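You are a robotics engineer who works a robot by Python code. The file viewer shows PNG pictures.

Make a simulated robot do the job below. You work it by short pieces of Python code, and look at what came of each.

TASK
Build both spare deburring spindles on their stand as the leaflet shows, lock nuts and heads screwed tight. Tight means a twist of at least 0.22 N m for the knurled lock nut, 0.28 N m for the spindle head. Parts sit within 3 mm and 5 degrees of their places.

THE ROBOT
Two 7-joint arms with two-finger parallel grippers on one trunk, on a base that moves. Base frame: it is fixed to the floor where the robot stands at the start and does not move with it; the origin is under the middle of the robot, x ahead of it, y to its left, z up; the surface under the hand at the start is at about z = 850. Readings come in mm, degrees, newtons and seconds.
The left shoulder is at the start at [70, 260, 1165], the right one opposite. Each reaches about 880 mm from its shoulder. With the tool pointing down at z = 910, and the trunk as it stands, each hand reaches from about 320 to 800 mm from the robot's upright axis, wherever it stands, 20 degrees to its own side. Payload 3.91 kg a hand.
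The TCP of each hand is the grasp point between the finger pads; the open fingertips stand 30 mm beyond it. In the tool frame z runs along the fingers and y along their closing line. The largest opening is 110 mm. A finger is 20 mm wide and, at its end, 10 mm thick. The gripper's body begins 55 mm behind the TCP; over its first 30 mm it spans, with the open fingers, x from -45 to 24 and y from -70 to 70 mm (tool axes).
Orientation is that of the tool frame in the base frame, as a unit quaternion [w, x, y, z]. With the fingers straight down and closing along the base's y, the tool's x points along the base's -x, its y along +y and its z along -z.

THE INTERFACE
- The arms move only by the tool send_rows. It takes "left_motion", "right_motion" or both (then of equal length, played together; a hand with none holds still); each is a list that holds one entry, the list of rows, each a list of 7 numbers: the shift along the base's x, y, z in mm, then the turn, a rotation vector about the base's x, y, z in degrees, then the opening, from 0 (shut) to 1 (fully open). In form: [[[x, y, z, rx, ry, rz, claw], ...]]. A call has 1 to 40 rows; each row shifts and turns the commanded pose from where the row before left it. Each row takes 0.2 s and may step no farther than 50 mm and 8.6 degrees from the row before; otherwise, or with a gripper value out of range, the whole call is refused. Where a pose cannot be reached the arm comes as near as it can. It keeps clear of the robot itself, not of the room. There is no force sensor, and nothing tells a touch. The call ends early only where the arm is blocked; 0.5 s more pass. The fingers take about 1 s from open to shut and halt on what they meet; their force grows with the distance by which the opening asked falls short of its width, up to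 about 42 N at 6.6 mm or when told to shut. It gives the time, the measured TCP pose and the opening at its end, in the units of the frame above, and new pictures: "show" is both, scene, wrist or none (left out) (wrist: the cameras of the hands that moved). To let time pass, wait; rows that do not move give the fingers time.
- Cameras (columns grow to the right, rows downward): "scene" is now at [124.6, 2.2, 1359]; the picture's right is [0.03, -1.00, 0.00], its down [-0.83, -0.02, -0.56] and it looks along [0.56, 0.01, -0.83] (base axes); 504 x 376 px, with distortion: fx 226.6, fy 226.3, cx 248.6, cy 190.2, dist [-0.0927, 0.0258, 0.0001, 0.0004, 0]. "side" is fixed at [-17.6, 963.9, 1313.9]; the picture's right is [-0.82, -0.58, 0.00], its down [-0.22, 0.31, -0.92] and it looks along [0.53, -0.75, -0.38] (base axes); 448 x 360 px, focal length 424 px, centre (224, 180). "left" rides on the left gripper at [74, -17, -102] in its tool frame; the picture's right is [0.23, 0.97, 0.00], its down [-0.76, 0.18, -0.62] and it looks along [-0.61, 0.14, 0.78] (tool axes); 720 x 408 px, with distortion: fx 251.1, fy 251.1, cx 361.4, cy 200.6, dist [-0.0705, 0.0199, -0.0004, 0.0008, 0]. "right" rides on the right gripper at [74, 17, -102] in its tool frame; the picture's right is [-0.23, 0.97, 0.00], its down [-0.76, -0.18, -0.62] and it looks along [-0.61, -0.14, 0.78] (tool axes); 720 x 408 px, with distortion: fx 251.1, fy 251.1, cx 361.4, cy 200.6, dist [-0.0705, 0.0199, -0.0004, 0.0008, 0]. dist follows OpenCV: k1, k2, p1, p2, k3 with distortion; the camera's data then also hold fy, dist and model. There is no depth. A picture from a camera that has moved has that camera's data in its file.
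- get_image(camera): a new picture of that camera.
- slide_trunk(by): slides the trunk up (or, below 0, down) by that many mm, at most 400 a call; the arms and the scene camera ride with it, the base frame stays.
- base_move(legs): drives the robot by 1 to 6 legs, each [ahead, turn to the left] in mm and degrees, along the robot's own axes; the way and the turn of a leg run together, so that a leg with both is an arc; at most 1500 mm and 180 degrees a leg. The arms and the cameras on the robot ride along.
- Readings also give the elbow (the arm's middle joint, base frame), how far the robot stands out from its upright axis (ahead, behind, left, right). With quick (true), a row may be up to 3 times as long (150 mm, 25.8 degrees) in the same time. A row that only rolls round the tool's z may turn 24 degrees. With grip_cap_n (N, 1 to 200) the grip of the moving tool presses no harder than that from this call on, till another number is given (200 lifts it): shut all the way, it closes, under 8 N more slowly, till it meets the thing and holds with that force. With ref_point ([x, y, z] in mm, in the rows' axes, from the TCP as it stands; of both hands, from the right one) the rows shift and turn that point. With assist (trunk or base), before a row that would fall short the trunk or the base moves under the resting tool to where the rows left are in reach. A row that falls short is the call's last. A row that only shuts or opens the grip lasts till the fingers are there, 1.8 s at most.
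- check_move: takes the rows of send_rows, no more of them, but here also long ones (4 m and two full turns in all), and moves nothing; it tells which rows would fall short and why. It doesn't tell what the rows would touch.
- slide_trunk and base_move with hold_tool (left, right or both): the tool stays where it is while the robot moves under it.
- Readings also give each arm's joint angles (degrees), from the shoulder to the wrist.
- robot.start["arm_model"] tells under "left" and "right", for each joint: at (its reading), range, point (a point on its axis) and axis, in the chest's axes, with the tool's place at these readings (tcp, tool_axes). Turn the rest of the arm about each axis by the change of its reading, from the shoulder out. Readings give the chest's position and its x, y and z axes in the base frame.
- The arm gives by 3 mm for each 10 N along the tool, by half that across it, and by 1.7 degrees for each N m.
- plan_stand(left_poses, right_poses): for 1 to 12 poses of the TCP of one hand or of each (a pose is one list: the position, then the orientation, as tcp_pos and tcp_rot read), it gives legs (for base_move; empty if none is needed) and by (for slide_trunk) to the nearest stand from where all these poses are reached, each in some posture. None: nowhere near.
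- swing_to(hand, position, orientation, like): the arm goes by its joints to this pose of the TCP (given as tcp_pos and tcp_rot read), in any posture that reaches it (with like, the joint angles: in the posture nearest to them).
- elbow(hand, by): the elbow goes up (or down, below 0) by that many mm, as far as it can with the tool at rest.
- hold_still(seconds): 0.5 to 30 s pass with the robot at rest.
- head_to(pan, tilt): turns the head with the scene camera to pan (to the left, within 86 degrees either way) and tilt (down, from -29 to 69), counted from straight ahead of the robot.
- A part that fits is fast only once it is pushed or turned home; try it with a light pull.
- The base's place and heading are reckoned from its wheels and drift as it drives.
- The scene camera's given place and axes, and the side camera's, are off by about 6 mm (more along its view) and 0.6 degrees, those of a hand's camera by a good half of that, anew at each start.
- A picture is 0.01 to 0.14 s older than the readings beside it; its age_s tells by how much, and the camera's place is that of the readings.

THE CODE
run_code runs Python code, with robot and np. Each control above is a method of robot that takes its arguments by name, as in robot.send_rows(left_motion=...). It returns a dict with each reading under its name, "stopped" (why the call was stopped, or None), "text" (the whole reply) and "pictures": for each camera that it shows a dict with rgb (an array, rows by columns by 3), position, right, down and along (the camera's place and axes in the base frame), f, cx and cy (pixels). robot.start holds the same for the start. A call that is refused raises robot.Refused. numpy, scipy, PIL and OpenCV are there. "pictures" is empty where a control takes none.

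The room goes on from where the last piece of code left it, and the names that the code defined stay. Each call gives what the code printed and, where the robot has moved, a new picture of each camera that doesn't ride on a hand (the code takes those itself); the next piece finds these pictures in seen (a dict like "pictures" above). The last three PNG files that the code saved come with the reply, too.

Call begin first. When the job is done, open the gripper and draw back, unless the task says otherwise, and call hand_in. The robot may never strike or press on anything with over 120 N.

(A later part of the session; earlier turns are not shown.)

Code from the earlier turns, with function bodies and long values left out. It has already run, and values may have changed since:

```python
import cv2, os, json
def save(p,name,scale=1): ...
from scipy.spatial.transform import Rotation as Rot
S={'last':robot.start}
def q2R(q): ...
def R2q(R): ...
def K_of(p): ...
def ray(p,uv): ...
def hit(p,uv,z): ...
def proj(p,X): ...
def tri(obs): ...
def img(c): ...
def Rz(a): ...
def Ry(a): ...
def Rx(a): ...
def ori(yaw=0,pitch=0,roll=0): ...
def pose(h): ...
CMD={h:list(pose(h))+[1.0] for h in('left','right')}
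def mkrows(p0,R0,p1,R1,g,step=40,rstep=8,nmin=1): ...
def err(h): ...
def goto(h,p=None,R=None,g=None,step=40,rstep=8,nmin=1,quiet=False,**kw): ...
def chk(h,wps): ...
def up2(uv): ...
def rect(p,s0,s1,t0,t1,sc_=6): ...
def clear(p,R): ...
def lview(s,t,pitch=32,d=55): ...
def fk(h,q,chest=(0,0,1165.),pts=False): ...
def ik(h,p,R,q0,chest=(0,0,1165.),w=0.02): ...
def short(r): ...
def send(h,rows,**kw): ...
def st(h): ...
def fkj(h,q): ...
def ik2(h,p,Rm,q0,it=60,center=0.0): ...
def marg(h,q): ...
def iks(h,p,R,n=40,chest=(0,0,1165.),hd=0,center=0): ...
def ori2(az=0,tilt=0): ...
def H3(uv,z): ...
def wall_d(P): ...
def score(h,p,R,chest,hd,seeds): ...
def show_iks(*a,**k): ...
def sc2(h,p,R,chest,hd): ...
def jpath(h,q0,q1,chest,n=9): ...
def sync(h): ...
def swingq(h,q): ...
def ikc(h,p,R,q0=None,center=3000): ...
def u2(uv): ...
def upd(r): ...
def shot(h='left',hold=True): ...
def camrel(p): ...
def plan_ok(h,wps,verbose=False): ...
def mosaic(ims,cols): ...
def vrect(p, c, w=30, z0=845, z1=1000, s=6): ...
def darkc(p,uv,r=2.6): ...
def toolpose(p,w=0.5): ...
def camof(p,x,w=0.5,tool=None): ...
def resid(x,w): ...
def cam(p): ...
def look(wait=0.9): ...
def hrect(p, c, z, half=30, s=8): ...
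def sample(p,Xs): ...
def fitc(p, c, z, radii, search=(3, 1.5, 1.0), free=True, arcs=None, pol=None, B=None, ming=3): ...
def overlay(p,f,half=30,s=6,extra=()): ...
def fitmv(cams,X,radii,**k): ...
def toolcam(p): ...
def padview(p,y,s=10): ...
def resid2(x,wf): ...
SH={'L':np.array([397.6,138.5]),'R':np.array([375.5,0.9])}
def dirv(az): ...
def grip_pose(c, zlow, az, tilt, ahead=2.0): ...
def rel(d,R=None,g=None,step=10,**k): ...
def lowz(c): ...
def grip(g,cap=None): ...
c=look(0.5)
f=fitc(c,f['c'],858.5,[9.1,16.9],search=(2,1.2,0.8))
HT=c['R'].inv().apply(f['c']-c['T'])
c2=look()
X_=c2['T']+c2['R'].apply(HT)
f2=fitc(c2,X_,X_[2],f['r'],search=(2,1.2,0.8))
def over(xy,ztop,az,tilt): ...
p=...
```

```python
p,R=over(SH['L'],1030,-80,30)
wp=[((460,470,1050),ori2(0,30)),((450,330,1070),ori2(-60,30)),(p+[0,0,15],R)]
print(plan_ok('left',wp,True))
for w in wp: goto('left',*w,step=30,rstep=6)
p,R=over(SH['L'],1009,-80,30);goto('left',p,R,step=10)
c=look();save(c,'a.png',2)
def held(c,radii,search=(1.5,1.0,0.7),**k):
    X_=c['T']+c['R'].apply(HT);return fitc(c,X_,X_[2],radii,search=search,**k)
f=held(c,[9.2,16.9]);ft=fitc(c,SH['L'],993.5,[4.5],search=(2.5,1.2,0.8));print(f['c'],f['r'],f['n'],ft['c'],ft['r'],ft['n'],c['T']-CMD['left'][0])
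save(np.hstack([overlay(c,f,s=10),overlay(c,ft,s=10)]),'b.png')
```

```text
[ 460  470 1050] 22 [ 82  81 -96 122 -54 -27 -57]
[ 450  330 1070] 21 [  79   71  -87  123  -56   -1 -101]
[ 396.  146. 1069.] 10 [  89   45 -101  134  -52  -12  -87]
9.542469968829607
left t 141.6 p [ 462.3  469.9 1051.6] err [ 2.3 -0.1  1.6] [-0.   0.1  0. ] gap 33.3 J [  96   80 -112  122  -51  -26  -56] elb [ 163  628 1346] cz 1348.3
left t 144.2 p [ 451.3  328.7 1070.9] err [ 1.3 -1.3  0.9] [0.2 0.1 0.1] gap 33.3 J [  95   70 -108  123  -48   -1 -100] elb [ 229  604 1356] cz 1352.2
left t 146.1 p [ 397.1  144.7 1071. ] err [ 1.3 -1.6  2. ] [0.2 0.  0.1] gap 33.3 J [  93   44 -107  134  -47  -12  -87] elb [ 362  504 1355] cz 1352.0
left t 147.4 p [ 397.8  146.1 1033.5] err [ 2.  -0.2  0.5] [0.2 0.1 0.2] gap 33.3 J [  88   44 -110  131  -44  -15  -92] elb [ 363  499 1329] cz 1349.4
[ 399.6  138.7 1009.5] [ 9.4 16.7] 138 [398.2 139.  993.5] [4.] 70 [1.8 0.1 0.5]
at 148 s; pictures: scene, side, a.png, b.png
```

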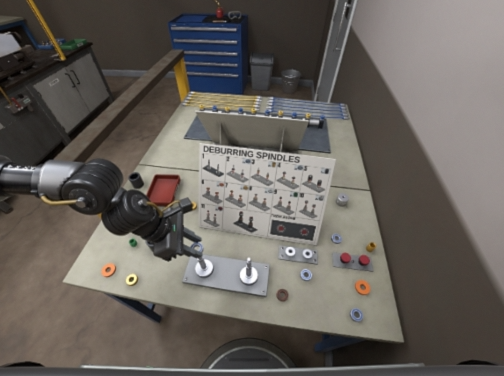

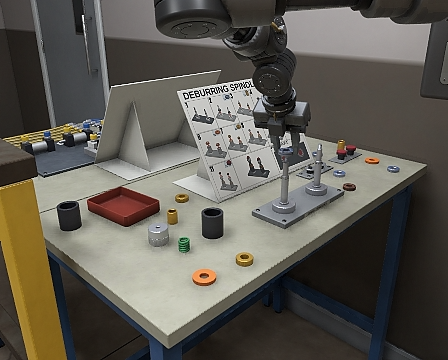

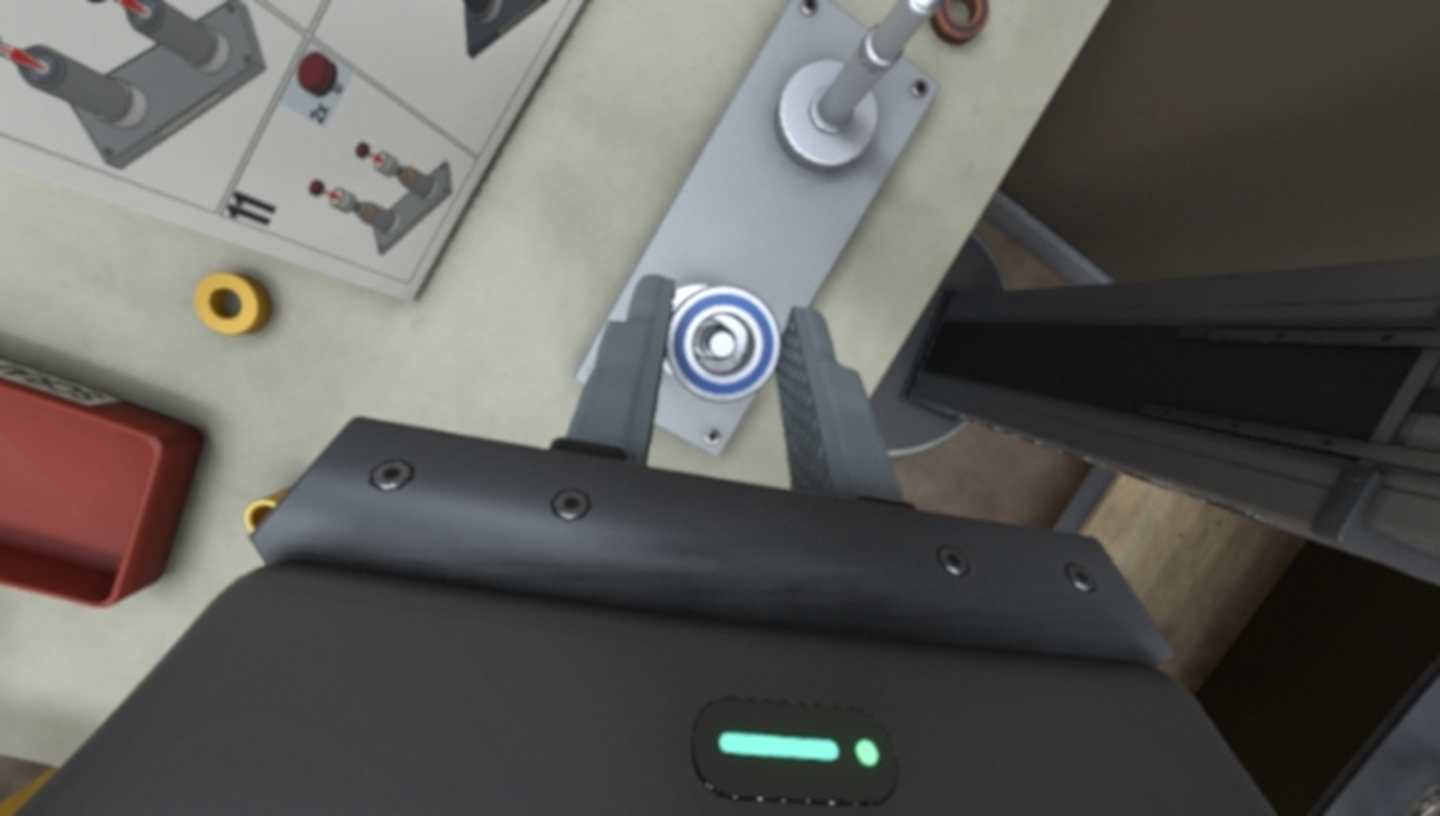

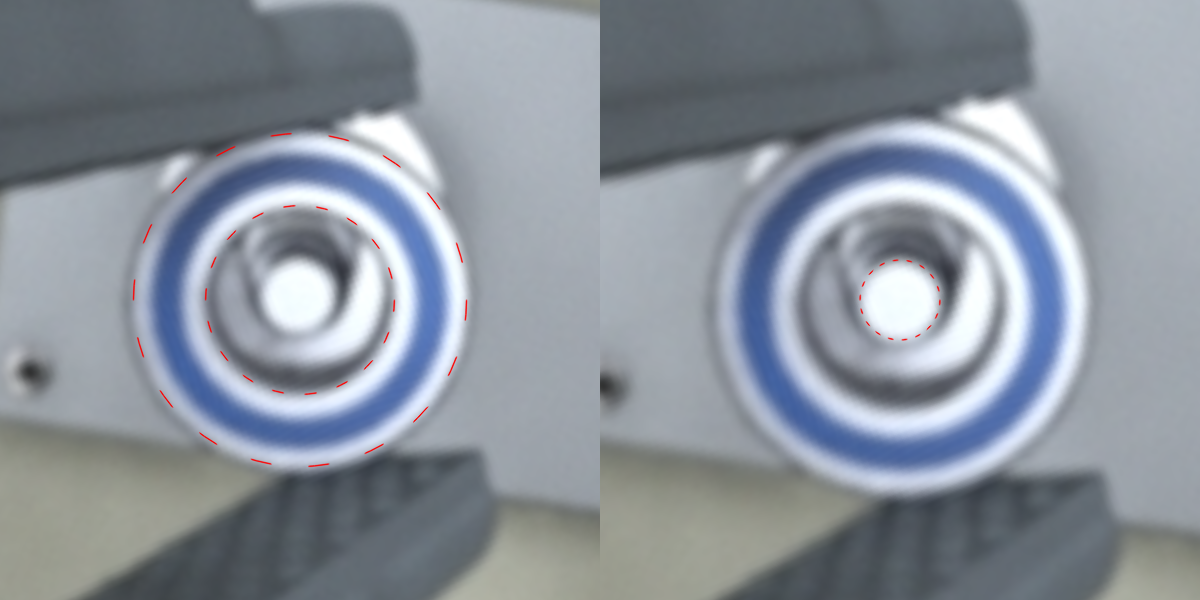

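```python
ZT=993.5
def align(radii,c=None,show=True,tipguess=None,tr=4.0,**k):
    c=look() if c is None else c
    f=held(c,radii,**k)
    g=f['c'][:2] if tipguess is None else tipguess
    ft=fitc(c,g,ZT,[tr],search=(2.0,1.0,0.7))
    d=ft['c'][:2]-f['c'][:2]
    print('part',f['c'],np.round(f['r']*2,1),f['n'],'intool',c['R'].inv().apply(f['c']-c['T']),'tip',ft['c'][:2],np.round(ft['r']*2,1),ft['n'],'d',np.round(d,2).tolist(),'T-cmd',c['T']-CMD['left'][0],'gap',c['gap'])
    OV.append(overlay(c,f,s=6,extra=[(hit(c,proj(c,ft['c'])[0],f['c'][2]),ft['r'][0]*(c['position'][2]-f['c'][2])/(c['position'][2]-ZT))]))
    return d,f,c
OV=[]
d=ft['c'][:2]-f['c'][:2]
rel([*d,-5],quiet=True);rel([0,0,-10],step=5,quiet=True)
d,f,c=align([9.4,16.7])
rel([*d,0],quiet=True);rel([0,0,961-f['c'][2]],step=5,quiet=True)
d,f,c=align([9.4,16.7])
save(np.hstack(OV),'b.png');save(c,'a.png',2)
```

```text
part [398.5 138.2 994.5] [18.8 33.3] 135 intool [-5.  -0.5 24.9] tip [397.9 138.9] [8.] 72 d [-0.68, 0.71] T-cmd [ 2.2 -0.6  0.5] gap 33.3
part [397.9 138.  961.4] [18.8 33.3] 127 intool [-5.  -0.3 24.9] tip [398.5 138.1] [7.9] 72 d [0.61, 0.07] T-cmd [ 2.4 -1.5  0.9] gap 33.3
at 154 s; pictures: scene, side, b.png, a.png
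```

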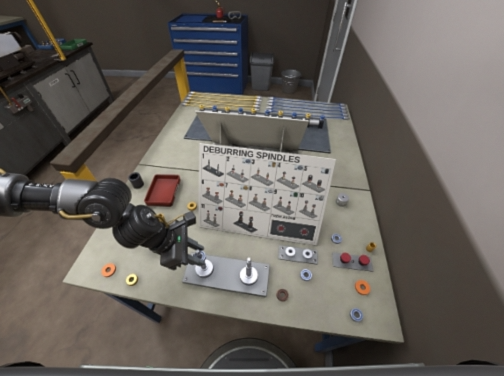

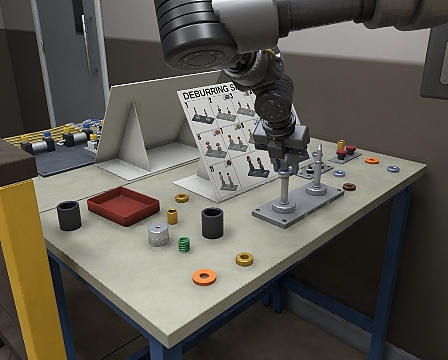

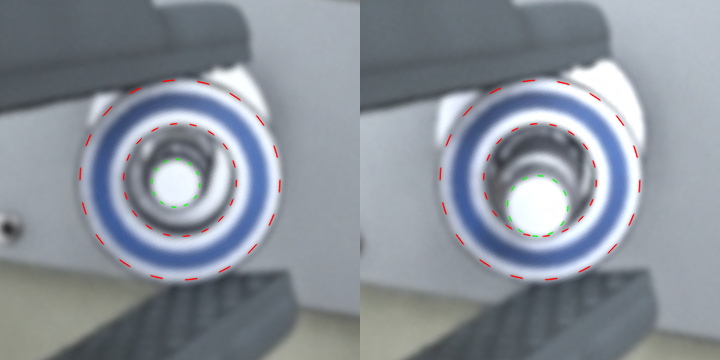

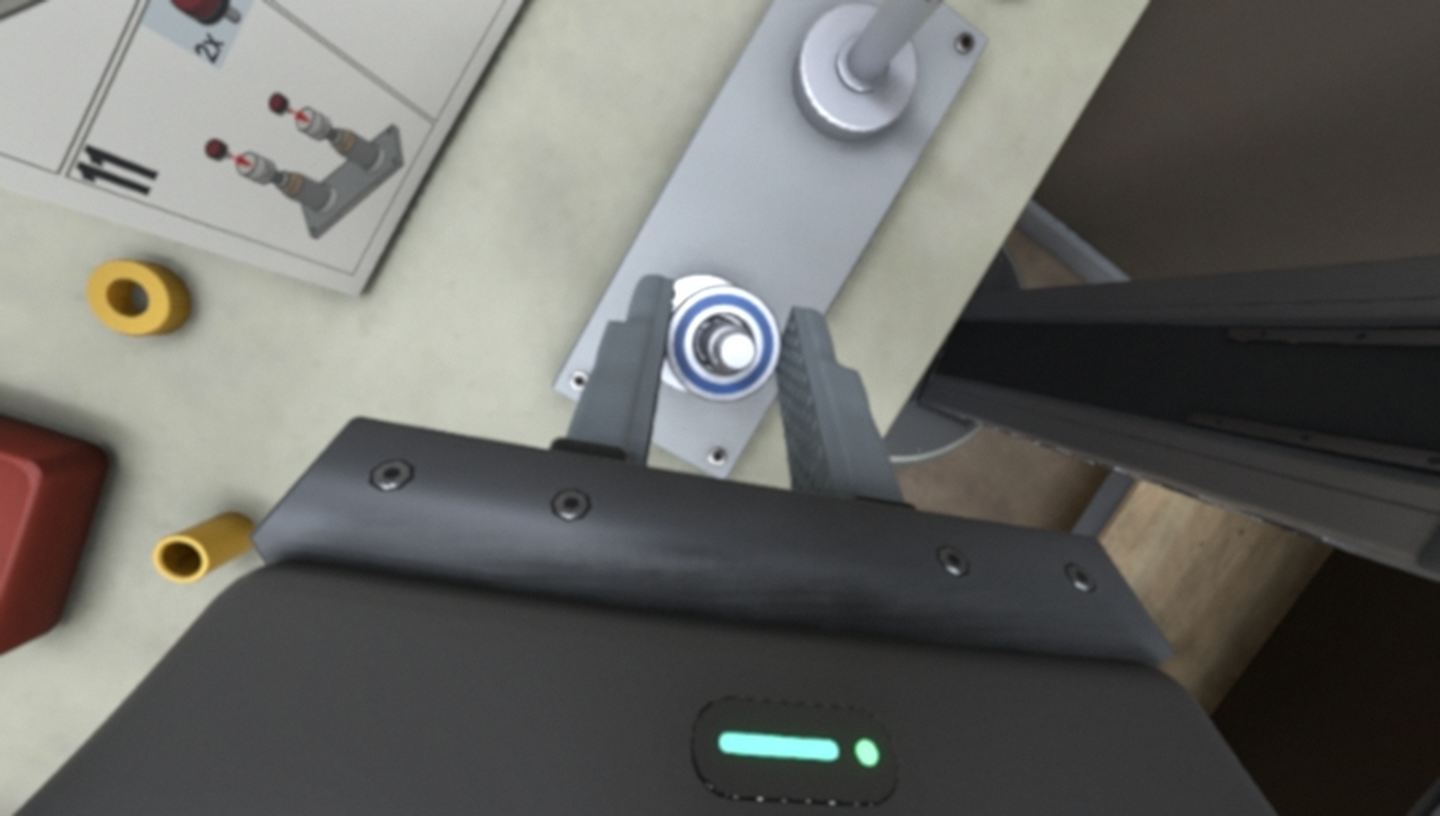

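```python
OV=[]
def lower(zs,radii,d,f,gain=0.8,step=3,**k):
    for z in zs:
        zc=f['c'][2];ht0=f.get('ht')
        rel([*(gain*np.clip(d,-1.5,1.5)),z-zc],step=step,quiet=True)
        d,f,c=align(radii,**k)
        ht=c['R'].inv().apply(f['c']-c['T'])
        if f['c'][2]-z>2.2 or np.linalg.norm(ht-HT)>1.2: print('!! lag or slip');break
    return d,f,c
rel([*d,0],quiet=True)
d,f,c=lower([953,945,935],[9.4,16.7],np.zeros(2),f)
save(np.hstack(OV),'b.png')
```

```text
part [397.9 138.9 952.8] [18.8 33.3] 119 intool [-5.1 -0.3 24.8] tip [398.  138.6] [8.1] 72 d [0.02, -0.3] T-cmd [ 2.  -0.7  0.7] gap 33.3
part [397.1 137.6 945.6] [18.7 33.4] 115 intool [-5.  -0.3 24.9] tip [397.1 137.3] [8.1] 72 d [0.04, -0.38] T-cmd [ 1.1 -1.8  1.3] gap 33.3
part [397.8 139.6 934.8] [18.9 33.3] 99 intool [-5.  -0.3 24.9] tip [397.6 139.4] [8.1] 72 d [-0.23, -0.22] T-cmd [1.8 0.5 1.2] gap 33.3
at 160 s; pictures: scene, side, b.png
```

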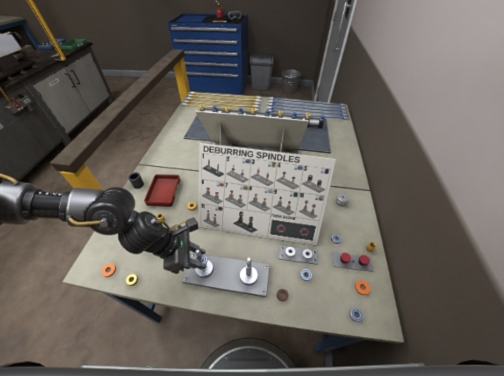

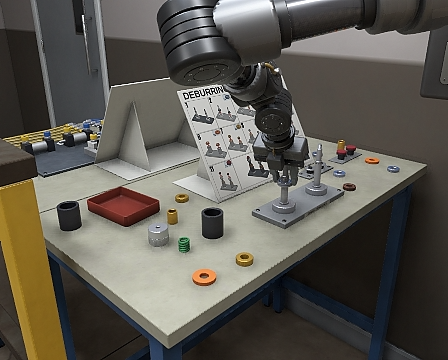

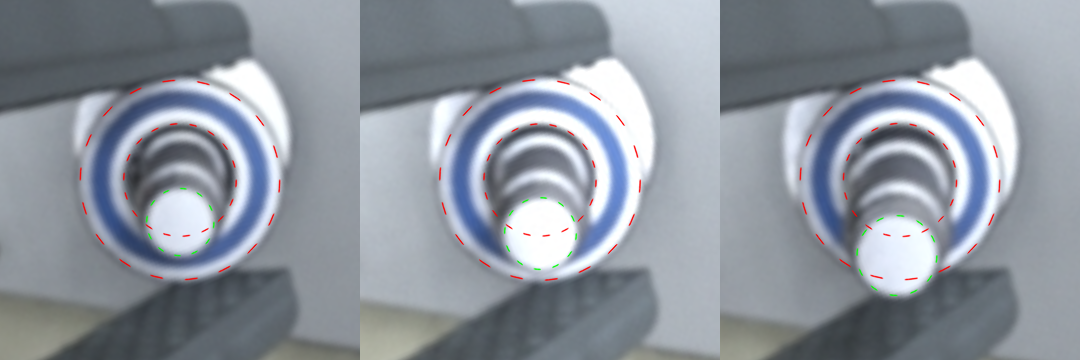

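```python
OV=[]
d,f,c=lower([918,902,892,888.5],[9.4,16.7],d,f,gain=0.6,step=4)
save(np.hstack(OV),'b.png');save(c,'a.png',2)
```

```text
part [398.3 138.  918. ] [18.7 33. ] 91 intool [-5.  -0.4 24.9] tip [397.8 137.8] [8.] 72 d [-0.47, -0.13] T-cmd [ 2.3 -1.   1.1] gap 33.3
part [397.1 139.  902.4] [18.7 33. ] 102 intool [-5.  -0.4 24.9] tip [396.8 138.6] [8.] 72 d [-0.3, -0.31] T-cmd [1.4 0.  1.5] gap 33.3
part [397.  137.8 891.9] [18.9 33.3] 100 intool [-5.1 -0.4 24.8] tip [397.3 137.9] [7.8] 72 d [0.27, 0.15] T-cmd [ 1.5 -1.   1.4] gap 33.3
part [397.4 138.1 891.6] [18.7 33.1] 97 intool [-5.1 -0.5 24.8] tip [397.6 138.3] [7.8] 72 d [0.22, 0.21] T-cmd [ 1.7 -0.7  4.4] gap 33.3
!! lag or slip
at 167 s; pictures: scene, side, b.png, a.png
```

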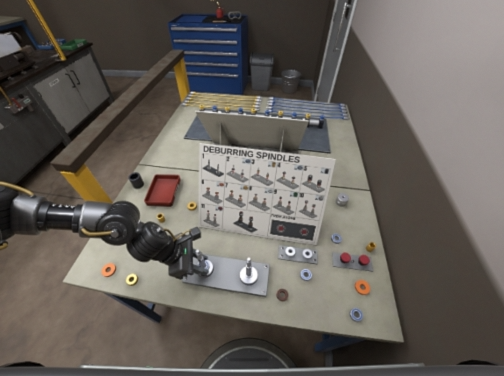

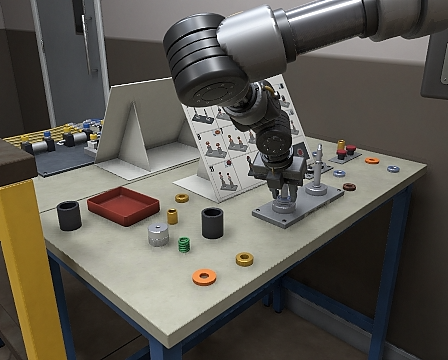

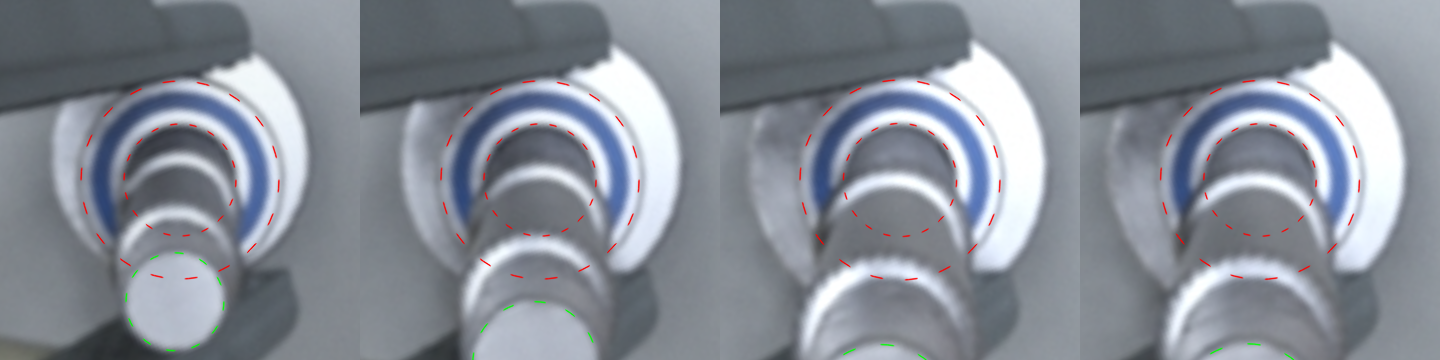

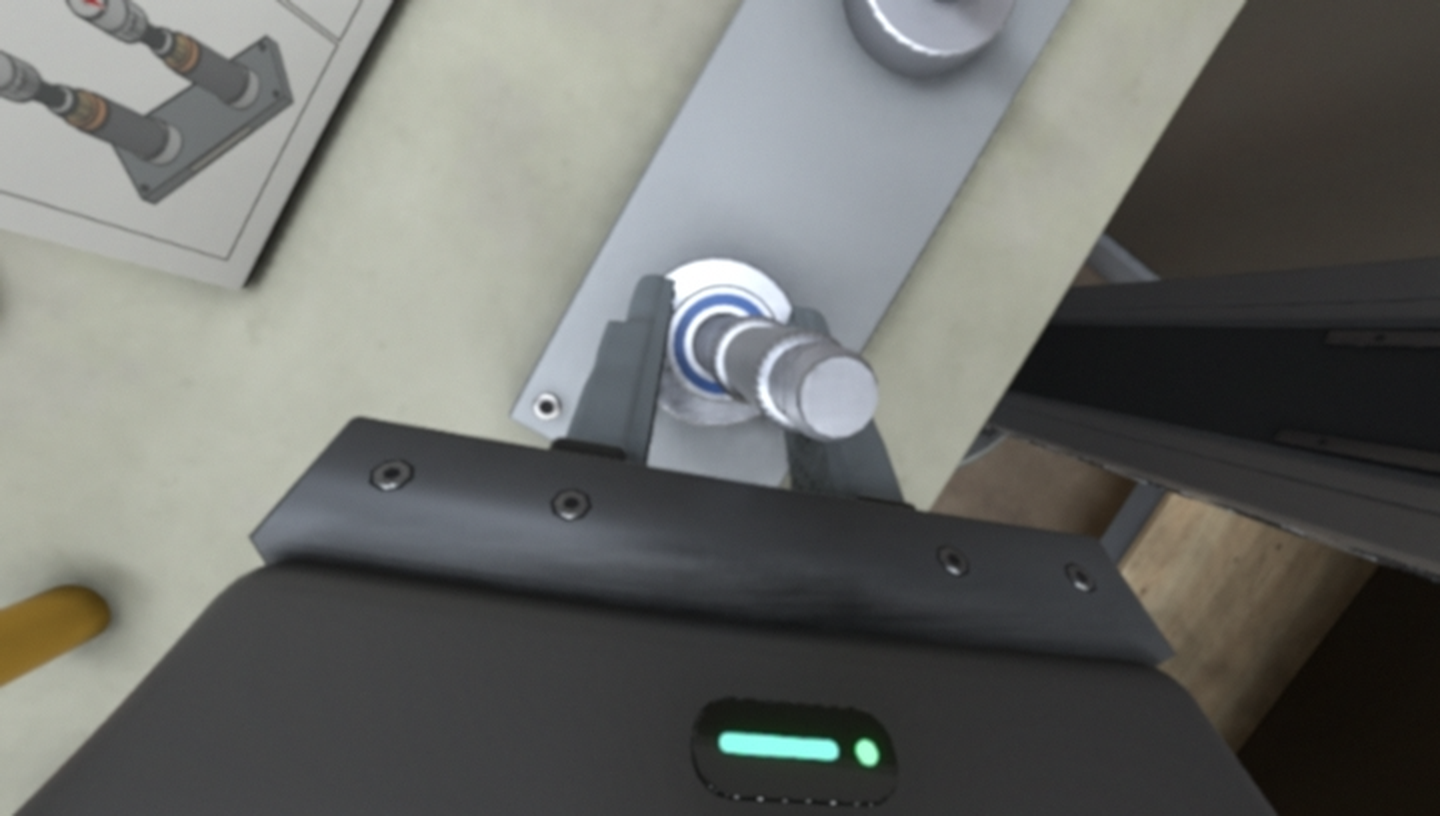

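```python
rel([0,0,2.5],quiet=True);grip(52/110);rel([0,0,30],step=10,quiet=True);rel([0,0,115],step=25)
print(plan_ok('left',[((420,290,1040),ori2(-95,45)),((425,300,975),ori2(-95,55))],True))
```

```text
gap 52.1
left t 171.4 p [ 395.4  146.5 1059. ] err [ 1.5 -0.1  0.3] [0.1 0.1 0.1] gap 52.1 J [  91   44 -108  134  -47  -14  -89] elb [ 360  502 1349] cz 1351.6
[ 420  290 1040] 32 [  76   68  -95  112  -46   24 -139]
[425 300 975] 23 [  67   64 -101   98  -34   35 -149]
18.504821716567065
at 171 s; pictures: scene, side
```

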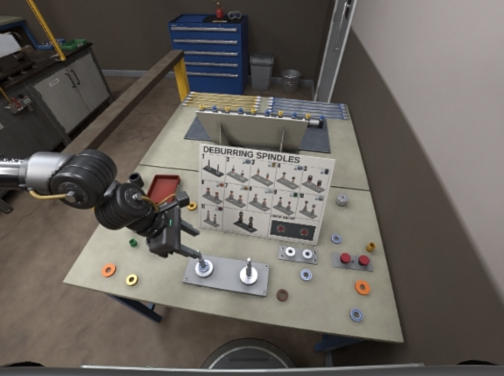

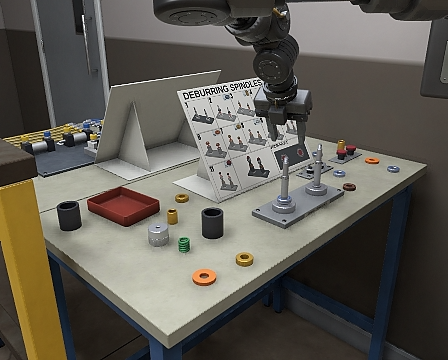

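```python
goto('left',(400,230,1050),ori2(-20,10),g=1.0)
goto('left',(395,235,1000),ori2(60,0))
v1=look()
goto('left',(395,245,950),ori2(60,-12),step=20)
v2=look();save(np.rot90(v2['rgb'],2),'a.png',2)
save(mosaic([vrect(v1,SH['L'],z0=850,z1=960),vrect(v2,SH['L'],z0=850,z1=960),vrect(v2,SH['R'],z0=850,z1=960)],3),'b.png')
for v in(v1,v2):
    for z in(889,891,893): print(z,fitc(v,SH['L'],z,[11.3,15],search=(1.5,1),pol=[(-1,-1,0),(1,1,0)])['c'])
```

```text
left t 173.5 p [ 402.1  230.4 1050.3] err [2.1 0.4 0.3] [-0.2  0.   0.3] gap 109.8 J [ 102   36 -118  137  -66  -18  -13] elb [ 392  457 1404] cz 1348.8
left t 176.0 p [ 395.7  235.  1000.8] err [ 0.7 -0.   0.8] [0.  0.2 0.3] gap 109.8 J [  96   33 -120  127  -65  -11   60] elb [ 402  443 1369] cz 1349.5
left t 177.9 p [396.6 243.7 951.7] err [ 1.6 -1.3  1.7] [-0.1  0.  -0. ] gap 109.8 J [  88   41 -121  117  -54   -6   41] elb [ 371  494 1325] cz 1352.6
889 [395.8 135.  889. ]
891 [396.  136.6 891. ]
893 [396.2 138.2 893. ]
889 [395.5 133.5 889. ]
891 [395.8 136.  891. ]
893 [396.2 138.6 893. ]
at 179 s; pictures: scene, side, a.png, b.png
```

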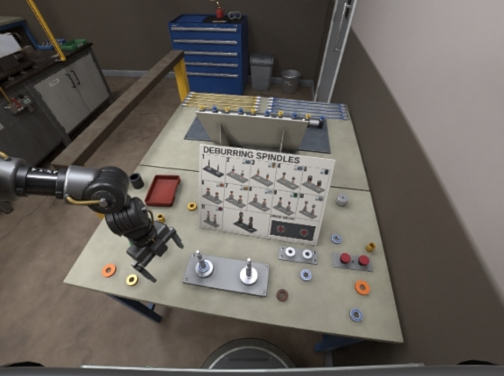

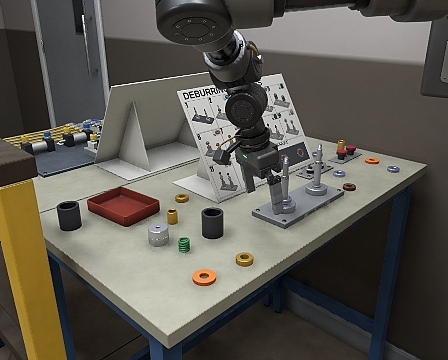

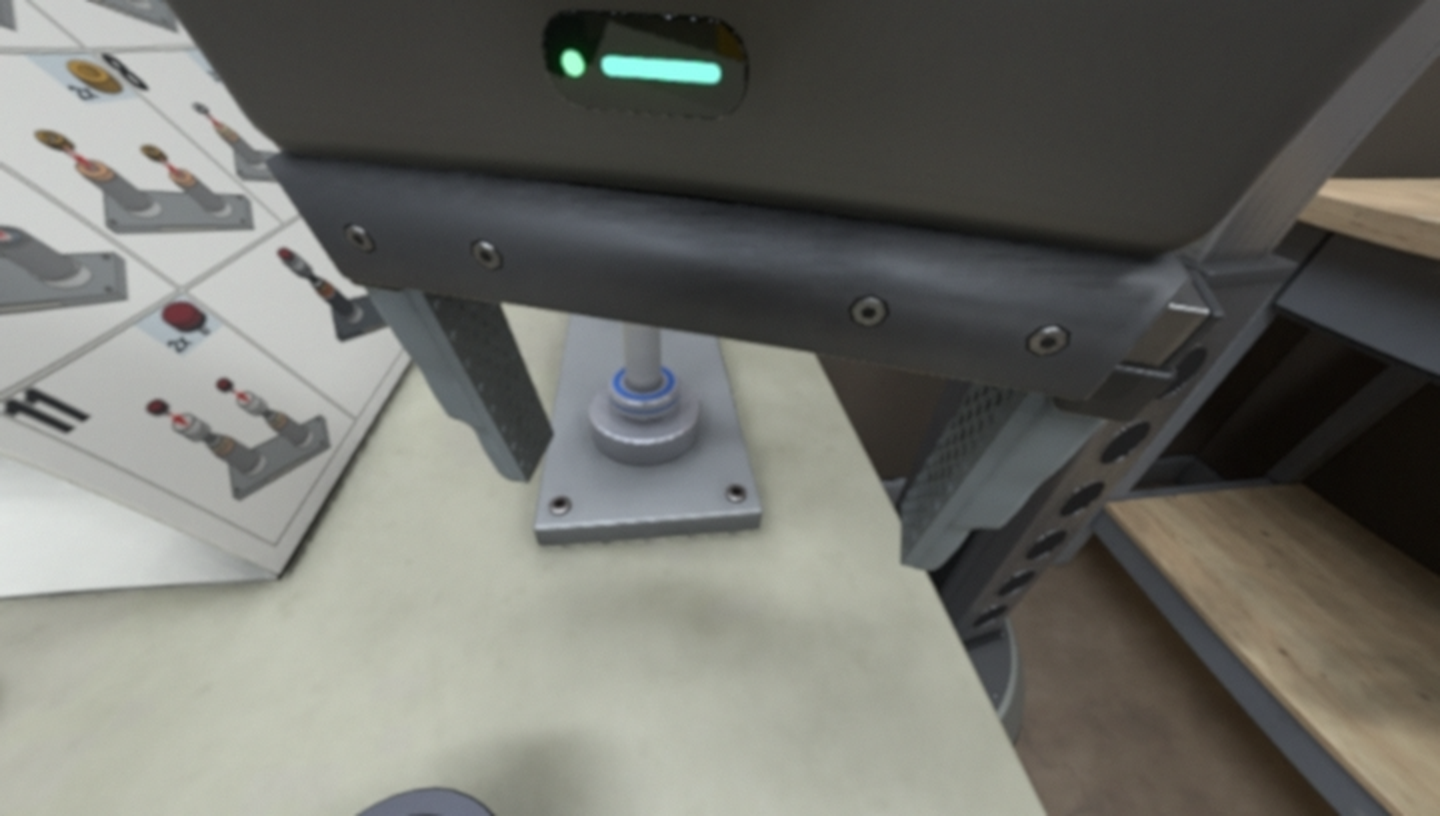

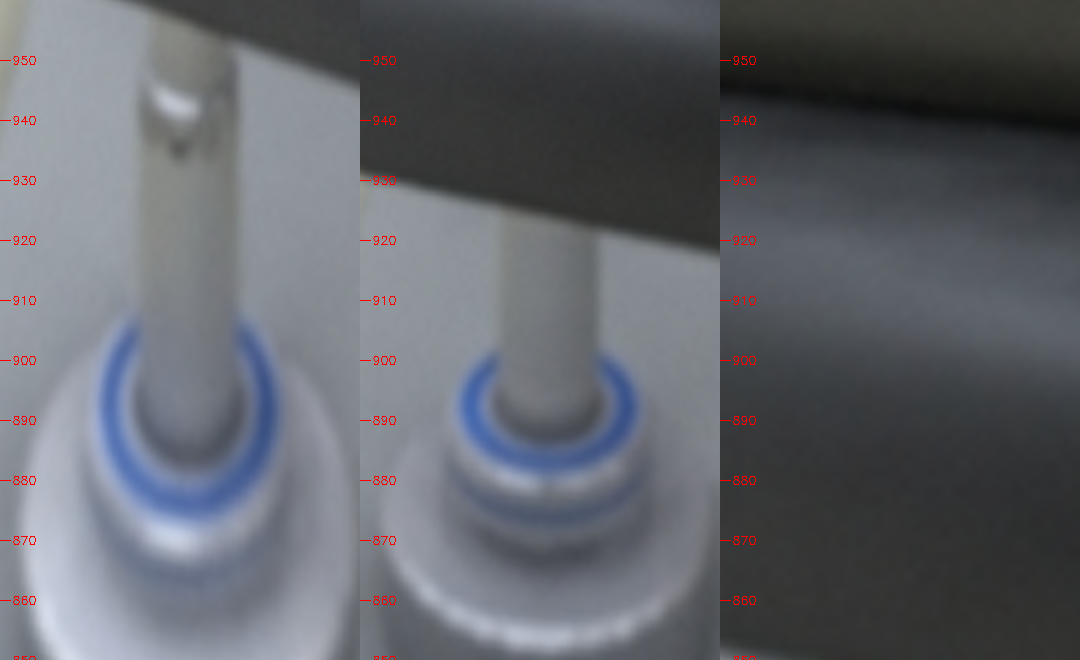

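```python
def boxpts(x0,x1,y0,y1,z0,z1,s=8):
    g=[np.linspace(a,b,max(2,int((b-a)/s)+1)) for a,b in((x0,x1),(y0,y1),(z0,z1))]
    P=np.stack(np.meshgrid(*g),-1).reshape(-1,3)
    m=(P[:,0]==x0)|(P[:,0]==x1)|(P[:,1]==y0)|(P[:,1]==y1)|(P[:,2]==z0)|(P[:,2]==z1);return P[m]
def handpts(gap):
    h=gap/2;fi=np.vstack([boxpts(-10,10,h,h+11,0,30,5),boxpts(-11,11,h,h+20,-55,0,6)]);fi=np.vstack([fi,fi*[1,-1,1]])
    bo=np.vstack([boxpts(-45,24,-72,72,-85,-55),boxpts(-48,40,-72,72,-135,-85)])
    sp=np.array([[82,-19,-112],[0,0,-150],[0,0,-190],[60,-12,-140]]);rs=np.array([33,50,65,20.])
    return np.vstack([fi,bo,sp]),np.r_[np.zeros(len(fi)+len(bo)),rs],len(fi)
OB={'shL':[397.6,138.5,8.5,994],'shR':[375.5,0.9,8.5,994],'flL':[397.6,138.5,28,893],'flR':[375.5,0.9,28,893],
 'orA':[391.7,457.2,22,857],'nutA':[361.9,366.8,17,862],'sprA':[487.6,399.5,11,877],'houA':[479.1,314,24,904],'headA':[552.3,407,21,886],'spcA':[587.4,323.7,12,879],'nutB':[648.3,219.2,17,862],'houB':[763,470,24,904],
 'rust':[322.4,-98.2,18,860],'brg1':[380.3,-181.3,18,860],'brg2':[258,-306,18,860],'brg3':[503,-305,18,860],'orB':[334,-348,22,857],'w1':[452,-136,16,875],'w2':[445,-192,16,875],'st1':[425,-311,16,885],'st2':[416,-369,16,885],'spcB':[466,-410,12,879],'headB':[660,-362,21,886],'sprB':[750.5,-123,11,877]}
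def quad(a,b,c):  # corner a, edges to b and c
    a,b,c=map(lambda v:np.array(v,float),(a,b,c));u=b-a;v=c-a;v=v-u*(u@v)/(u@u);return a,u,v
QD={'leaf':quad((557,179.5,850),(484,-232,850),(700,154,1108)),'leaf2':quad((900,201,1108),(828,-210,1108),(1035,177,850)),
    'tray':quad((655,400,875),(635,270,875),(810,375,875)),'rail':quad((655,640,1068),(662,685,1068),(1600,490,1068)),'post':quad((660,650,0),(668,700,0),(660,650,1060))}
WF=dict(t=np.zeros(3),R=Rot.identity())   # reading frame -> frame of the obstacle map
def clearance(p,R,gap,q=None,skip=()):
    H,rs,nf=handpts(gap);Pw=np.array(p)+R.apply(H)
    if q is not None:
        r=S['last'];A=np.array(r['chest axes']).T;Pj=fkj('left',q)[2]@A.T+r['chest position']
        fa=np.array([Pj[4]*(1-s)+Pj[3]*s for s in np.linspace(0,1,8)]);Pw=np.vstack([Pw,fa]);rs=np.r_[rs,np.linspace(62,80,8)]
    Pw=WF['R'].apply(Pw)+WF['t'];o={}
    for k,(x,y,r_,zt) in OB.items():
        if k in skip: continue
        dr=np.hypot(Pw[:,0]-x,Pw[:,1]-y)-r_;dz=Pw[:,2]-zt
        o[k]=(np.where((dr<0)&(dz<0),np.maximum(dr,dz),np.hypot(np.clip(dr,0,None),np.clip(dz,0,None)))-rs).min()
    for k,(a,u,v) in QD.items():
        s_=np.clip((Pw-a)@u/(u@u),0,1);t_=np.clip((Pw-a)@v/(v@v),0,1);o[k]=(np.linalg.norm(Pw-a-s_[:,None]*u-t_[:,None]*v,axis=1)-rs).min()
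    o['wall']=(wall_d(Pw)-rs).min();o['table']=(Pw[nf:,2]-rs[nf:]-850).min()
    return sorted([(round(v),k) for k,v in o.items()])[:3]
def trypose(p,R,gap=55,skip=(),q0=(90,20,-110,110,-50,-20,-40),tag=''):
    q,e,P=ikc('left',p,R,q0);print(tag,np.round(p),'marg',round(marg('left',q)) if e<1 else 'X%d'%e,np.round(q).astype(int),clearance(p,R,gap,q,skip))
for az in(-100,-80,-60,-40):
    p,R=grip_pose(OB['brg1'],851.2,az,30);trypose(p,R,50,['brg1'],tag=az);trypose(p+[0,0,160],R,50,['brg1'],tag=az)
```

```text
-100 [ 382. -173.  882.] marg 15 [  65   -8 -106   78  -42  -12 -113] [(9, 'w2'), (25, 'w1'), (27, 'shR')]
-100 [ 382. -173. 1042.] marg 16 [  87   -7 -103   97  -48   -6  -89] [(120, 'shR'), (137, 'w2'), (141, 'leaf')]
-80 [ 379. -173.  882.] marg 17 [  61   -6 -103   84  -43  -29  -96] [(11, 'w2'), (20, 'w1'), (25, 'shR')]
-80 [ 379. -173. 1042.] marg 14 [  87   -9 -103  102  -51  -20  -65] [(122, 'shR'), (138, 'w2'), (141, 'w1')]
-60 [ 376. -174.  882.] marg 15 [  57   -8 -102   86  -46  -44  -77] [(14, 'w2'), (25, 'w1'), (37, 'shR')]
-60 [ 376. -174. 1042.] marg 8 [  91  -15 -107  105  -56  -28  -36] [(107, 'shR'), (139, 'w2'), (140, 'w1')]
-40 [ 374. -176.  882.] marg 10 [  57  -13 -103   84  -55  -55  -50] [(25, 'w2'), (30, 'w1'), (48, 'rust')]
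-40 [ 374. -176. 1042.] marg 0 [  93  -23 -107  102  -68  -31   -6] [(102, 'shR'), (141, 'w1'), (143, 'w2')]
at 179 s; pictures: none, as the robot has not moved
```

```python
def findc(p,c,z,radii,rng=12):
    s=3;half=rng+max(radii)+3;im=hrect(p,c,z,half,s).astype(np.float32)
    gx=cv2.Sobel(im,cv2.CV_32F,1,0);gy=cv2.Sobel(im,cv2.CV_32F,0,1);m=np.sqrt((gx**2+gy**2).sum(-1,keepdims=True));k=1/(m+25);gx*=k;gy*=k
    sc_=0
    for r in radii:
        n=int((r+2)*s);yy,xx=np.mgrid[-n:n+1,-n:n+1];rr=np.hypot(xx,yy)+1e-9;w=np.exp(-((rr-r*s)/(0.6*s))**2);w/=w.sum()
        sc_=sc_+np.linalg.norm(cv2.filter2D(gx,-1,(w*xx/rr).astype(np.float32))+cv2.filter2D(gy,-1,(w*yy/rr).astype(np.float32)),axis=-1)
    n0=int((half-rng)*s);sub=sc_[n0:-n0,n0:-n0];i,j=np.unravel_index(sub.argmax(),sub.shape)
    return np.array([c[0]+half-(i+n0+0.5)/s,c[1]+half-(j+n0+0.5)/s,z]),sub.max()/len(radii)
PT=dict(brg=dict(z=859.5,r=[9.3,16.9],od=35),spc=dict(z=878,r=[8.9,11.7],od=24),hou=dict(z=903,r=[19,24],od=48),cov=dict(z=856,r=[8.9,22],od=45),nut=dict(z=861.5,r=[8.5,16.7],od=34),spr=dict(z=874,r=[7.5,11],od=22),head=dict(z=884.5,r=[4.6,20.7],od=42))
def see(c,X_,t,rng=10,tol=0.9):
    X1,s_=findc(c,X_,t['z'],t['r'],rng);f=fitc(c,X1,t['z'],t['r'],search=(1.4,0.9),pol=t.get('pol'));OV.append(overlay(c,f))
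    print('  seen',f['c'],'score %.2f'%s_,'d',np.round(f['r']*2,1),'n',f['n'],'T-cmd',c['T']-CMD['left'][0])
    if s_<0.3 or f['n']<35*len(t['r']) or np.abs(f['r']-t['r']).max()>tol:
        save(c,'a.png',2);save(np.hstack(OV[-4:]),'b.png');raise RuntimeError('part not where expected')
    return f
def approach(X_,t,az,tilt,zlow,ahead=2.0,extra=16,hi=(80,22),rng=12):
    global OV
    OV=[];g=(t['od']+extra)/110
    p,R=grip_pose(X_,zlow,az,tilt,ahead)
    goto('left',p+[0,0,hi[0]],R,g=g,step=25,quiet=True);c=look();f=see(c,X_,t,rng)
    p,R=grip_pose(f['c'],zlow,az,tilt,ahead);rel(p+[0,0,hi[1]]-c['T'],step=15,quiet=True);c=look();f=see(c,f['c'],t,6)
    p,R=grip_pose(f['c'],zlow,az,tilt,ahead);rel(p-c['T'],step=7,quiet=True);c=look();f=see(c,f['c'],t,4)
    p,R=grip_pose(f['c'],zlow,az,tilt,ahead);e=p-c['T'];print('  to go',e)
    if np.linalg.norm(e[:2])>0.8 or abs(e[2])>1.0:
        rel(e*[1,1,0.6],quiet=True);c=look();f=see(c,f['c'],t,4);p,R=grip_pose(f['c'],zlow,az,tilt,ahead);print('  to go',p-c['T'])
    return f,c
def take(f,t,cap=30,lift=90):
    global HT
    grip((t['od']+4)/110);grip(0,cap)
    c=look(0.5);f=fitc(c,f['c'],t['z'],t['r'],search=(2,1.2,0.8),pol=t.get('pol'));HT=c['R'].inv().apply(f['c']-c['T']);print('in tool',HT,f['r']*2,f['n']);OV.append(overlay(c,f))
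    if abs(c['gap']-t['od']+1.5)>3: raise RuntimeError('gap')
    rel([0,0,15],step=5,quiet=True);rel([0,0,lift-15],step=25,quiet=True)
    c=look();f2=held(c,t['r'],pol=t.get('pol'));h2=c['R'].inv().apply(f2['c']-c['T']);print('in tool',h2,f2['r']*2,f2['n'],c['gap']);OV.append(overlay(c,f2))
    if np.linalg.norm(h2-HT)<1 and f2['n']>40*len(t['r']): HT=h2
    else: print('!! part moved in hand')
    save(np.hstack(OV[-4:]),'b.png');return f2,c
def via(wps,**k):
    m=plan_ok('left',wps)
    if m<2: plan_ok('left',wps,True);raise RuntimeError('path margin %s'%m)
    p0,R0,g=CMD['left'];rows=[]
    for p,R in wps: rows+=mkrows(p0,R0,p,R,k.get('g',g),k.get('step',30),k.get('rstep',6));p0=np.array(p,float);R0=R
    send('left',rows);st('left')
p,R=grip_pose(OB['brg1'],851.2,-70,30)
via([((395,245,1060),ori2(60,0)),((400,150,1070),ori2(-40,10)),((385,-100,1070),ori2(-70,30)),(p+[0,0,160],R)])
f,c=approach(OB['brg1'][:2],PT['brg'],-70,30,851.2,extra=14)
save(c,'a.png',2);save(np.hstack(OV[-4:]),'b.png')
```

```text
left t 185.9 p [ 378.8 -174.7 1042.7] err [ 1.4 -1.2  0.5] [0.2 0.  0.2] gap 109.8 J [  89  -12 -105  104  -53  -25  -50] elb [ 432  155 1339] cz 1352.1
  seen [ 381.1 -178.7  859.5] score 0.84 d [17.9 33.8] n 140 T-cmd [ 1.  -0.5  0. ]
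  seen [ 380.9 -178.8  859.5] score 0.90 d [18.1 33.7] n 144 T-cmd [ 1.4 -0.7  1.8]
  seen [ 380.3 -179.8  859.5] score 0.90 d [18.2 33.7] n 141 T-cmd [ 1.3 -2.1  2. ]
  to go [-0.4  0.4 -0.2]
at 193 s; pictures: scene, side, a.png, b.png
```

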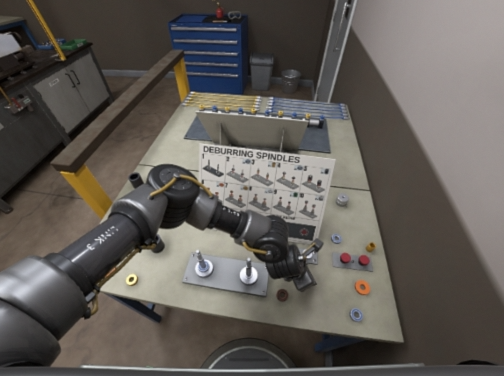

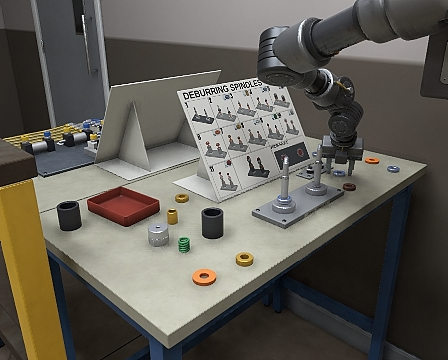

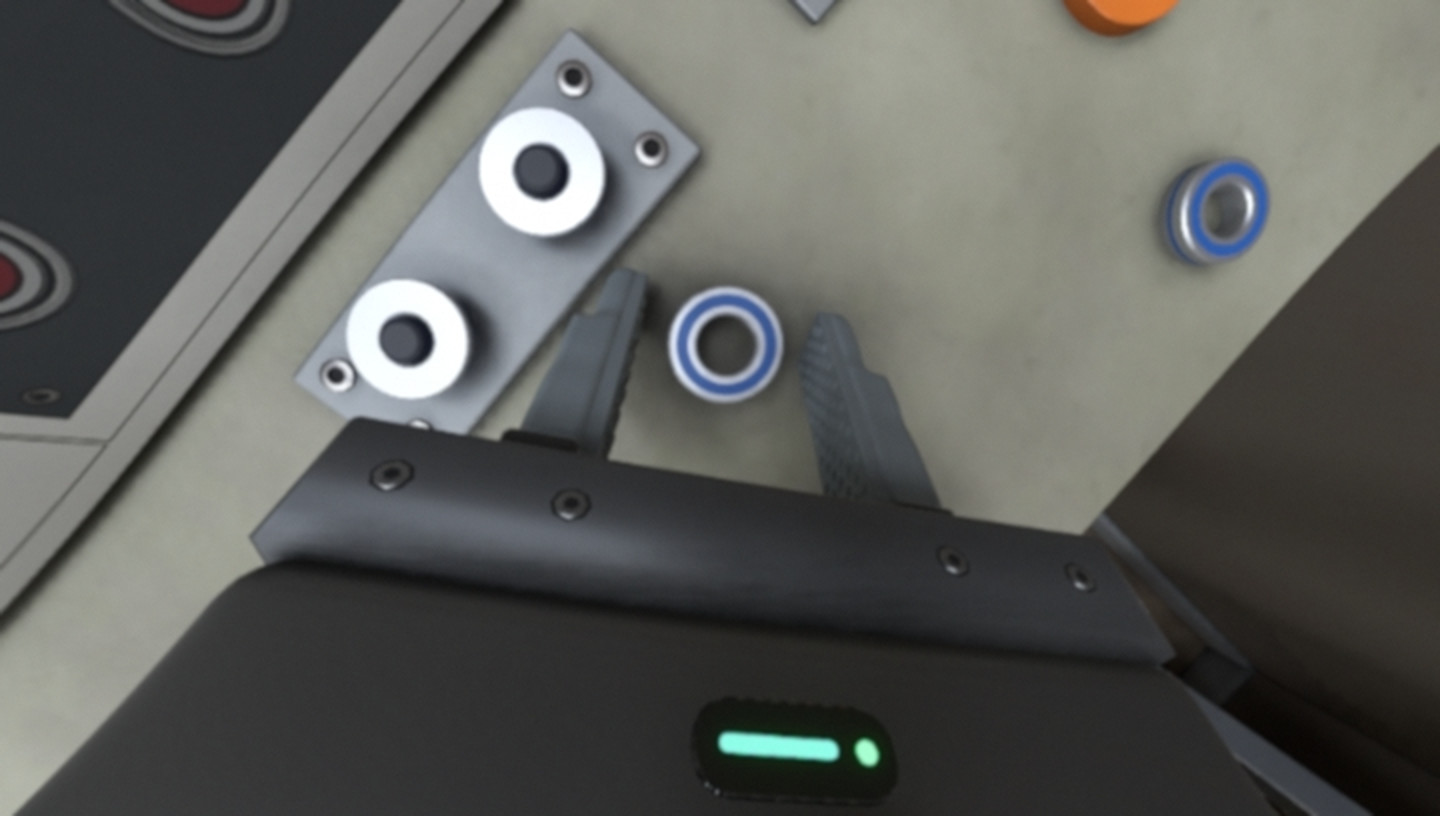

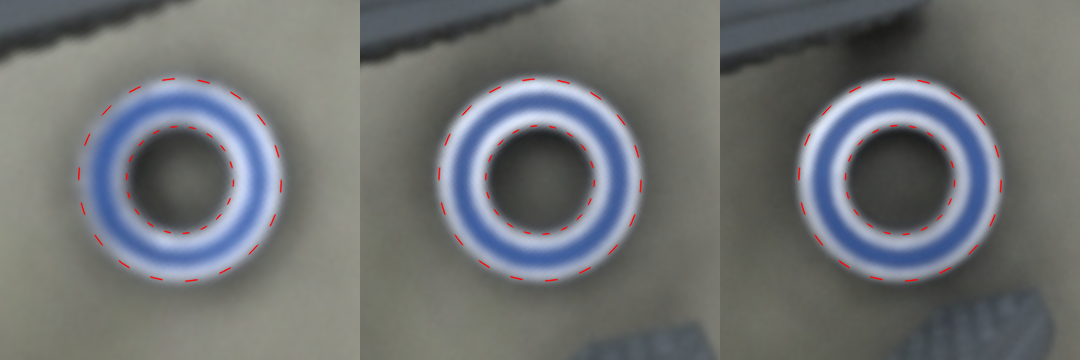

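```python
WV=c
f,c=take(f,PT['brg'],lift=160);del OB['brg1']
def tipalign(radii,guess,n=3,**k):
    for i in range(n):
        c=look();X1,s_=findc(c,guess,ZT,[4.0],5)
        d,f,c=align(radii,c=c,tipguess=X1,**k)
        if np.linalg.norm(d)<0.6: break
        if np.linalg.norm(d)>6: raise RuntimeError('far')
        rel([*d,0],quiet=True)
    return d,f,c
p,R=over(SH['R'],1035,-70,30);via([(p,R)])
p,R=over(SH['R'],1009,-70,30);goto('left',p,R,step=10,quiet=True)
OV=[];d,f,c=tipalign([9.4,16.7],SH['R'])
save(np.hstack(OV[-4:]),'b.png')
```

```text
gap 39.1
gap 33.5
in tool [-4.7 -0.7 23.7] [18.  33.8] 136
in tool [-4.6 -0.6 23.7] [18.9 33. ] 141 33.5
left t 201.2 p [ 374.1    7.7 1059.2] err [ 1.8 -0.4  1.4] [0.3 0.1 0.3] gap 33.5 J [  91   16 -105  132  -55  -30  -53] elb [ 442  334 1344] cz 1351.0
part [ 376.6    1.1 1010.2] [18.7 33.3] 126 intool [-4.6 -0.6 23.7] tip [375.7   0.9] [8.2] 66 d [-0.96, -0.21] T-cmd [1.1 0.  1.2] gap 33.5
part [ 376.3   -0.1 1009.7] [18.7 33.3] 127 intool [-4.6 -0.6 23.7] tip [376.2   0.5] [8.1] 69 d [-0.08, 0.64] T-cmd [ 1.7 -1.   0.7] gap 33.5
part [ 376.6    1.1 1010.5] [18.7 33.3] 127 intool [-4.6 -0.7 23.7] tip [376.3   0.6] [8.1] 65 d [-0.32, -0.49] T-cmd [ 2.1 -0.4  1.6] gap 33.5
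at 206 s; pictures: scene, side, b.png
```

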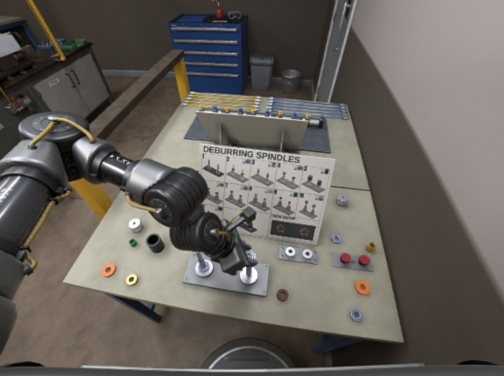

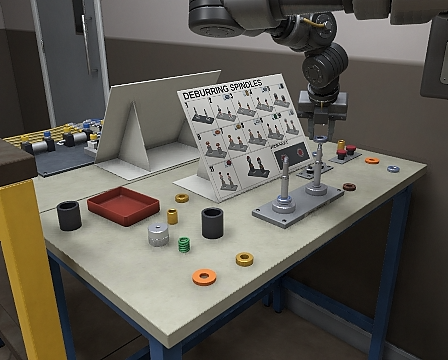

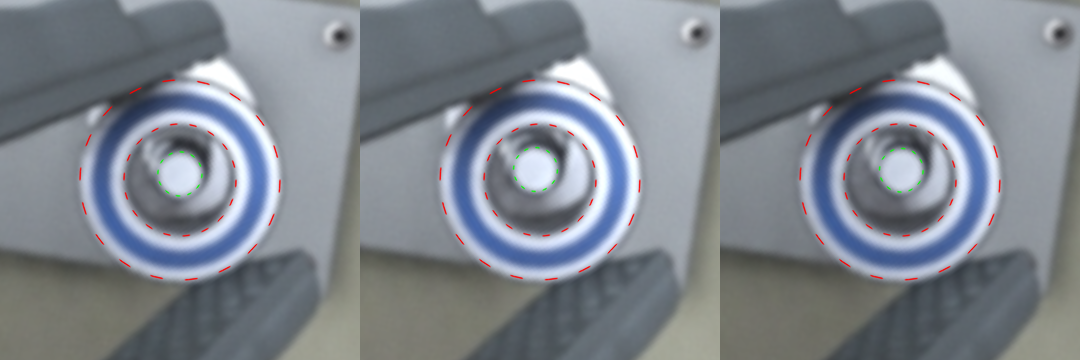

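```python
p,R=over(SH['R'],891,-70,30);trypose(p,R,52,['shR','flR'])
OV=[];d,f,c=lower([985,962,953,945,932,912,897,892.5,889.5],[9.4,16.7],d,f,gain=0.6,step=4)
save(np.hstack(OV[-4:]),'b.png')
```

```text
[372.   8. 914.] marg 28 [  64   21 -105  116  -43  -40  -86] [(5, 'shL'), (50, 'flL'), (66, 'rust')]
part [376.4   0.2 986. ] [18.6 33.3] 125 intool [-4.6 -0.6 23.7] tip [375.3  -0.4] [8.3] 71 d [-1.04, -0.64] T-cmd [ 2.1 -1.   2.6] gap 33.5
part [375.2  -1.2 962.5] [18.6 33.2] 120 intool [-4.6 -0.5 23.7] tip [374.7  -0.4] [9.6] 46 d [-0.57, 0.76] T-cmd [ 1.7 -2.1  3.1] gap 33.5
part [375.8  -0.1 952.5] [18.6 33.3] 102 intool [-4.6 -0.6 23.7] tip [375.9  -0.2] [8.1] 72 d [0.11, -0.12] T-cmd [ 2.5 -1.4  2.6] gap 33.5
part [374.7   0.3 945.2] [18.8 33. ] 109 intool [-4.6 -0.4 23.7] tip [374.2  -0.1] [9.4] 49 d [-0.49, -0.38] T-cmd [ 1.4 -0.8  2.8] gap 33.5
part [375.3   0.1 931.5] [18.9 33.1] 108 intool [-4.6 -0.4 23.7] tip [375.6   0.3] [8.] 72 d [0.27, 0.12] T-cmd [ 2.5 -0.8  2.3] gap 33.5
part [374.5  -0.5 912.6] [18.7 35. ] 82 intool [-4.6 -0.5 23.7] tip [374.6  -0.5] [8.] 63 d [0.09, 0.06] T-cmd [ 1.2 -1.5  2.9] gap 33.5
part [374.4  -0.3 896.1] [18.6 32.8] 89 intool [-4.6 -0.6 23.7] tip [374.7  -0.4] [7.9] 63 d [0.29, -0.14] T-cmd [ 1.1 -1.4  2. ] gap 33.5
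part [375.    0.5 893. ] [18.7 32.9] 86 intool [-4.6 -0.6 23.7] tip [375.2   0.6] [7.9] 62 d [0.19, 0.1] T-cmd [ 1.4 -0.6  2.5] gap 33.5
part [374.5  -0.2 892.5] [18.7 32.9] 86 intool [-4.6 -0.6 23.7] tip [374.9  -0. ] [7.9] 66 d [0.47, 0.12] T-cmd [ 0.7 -1.2  5.5] gap 33.5
!! lag or slip
at 224 s; pictures: scene, side, b.png
```

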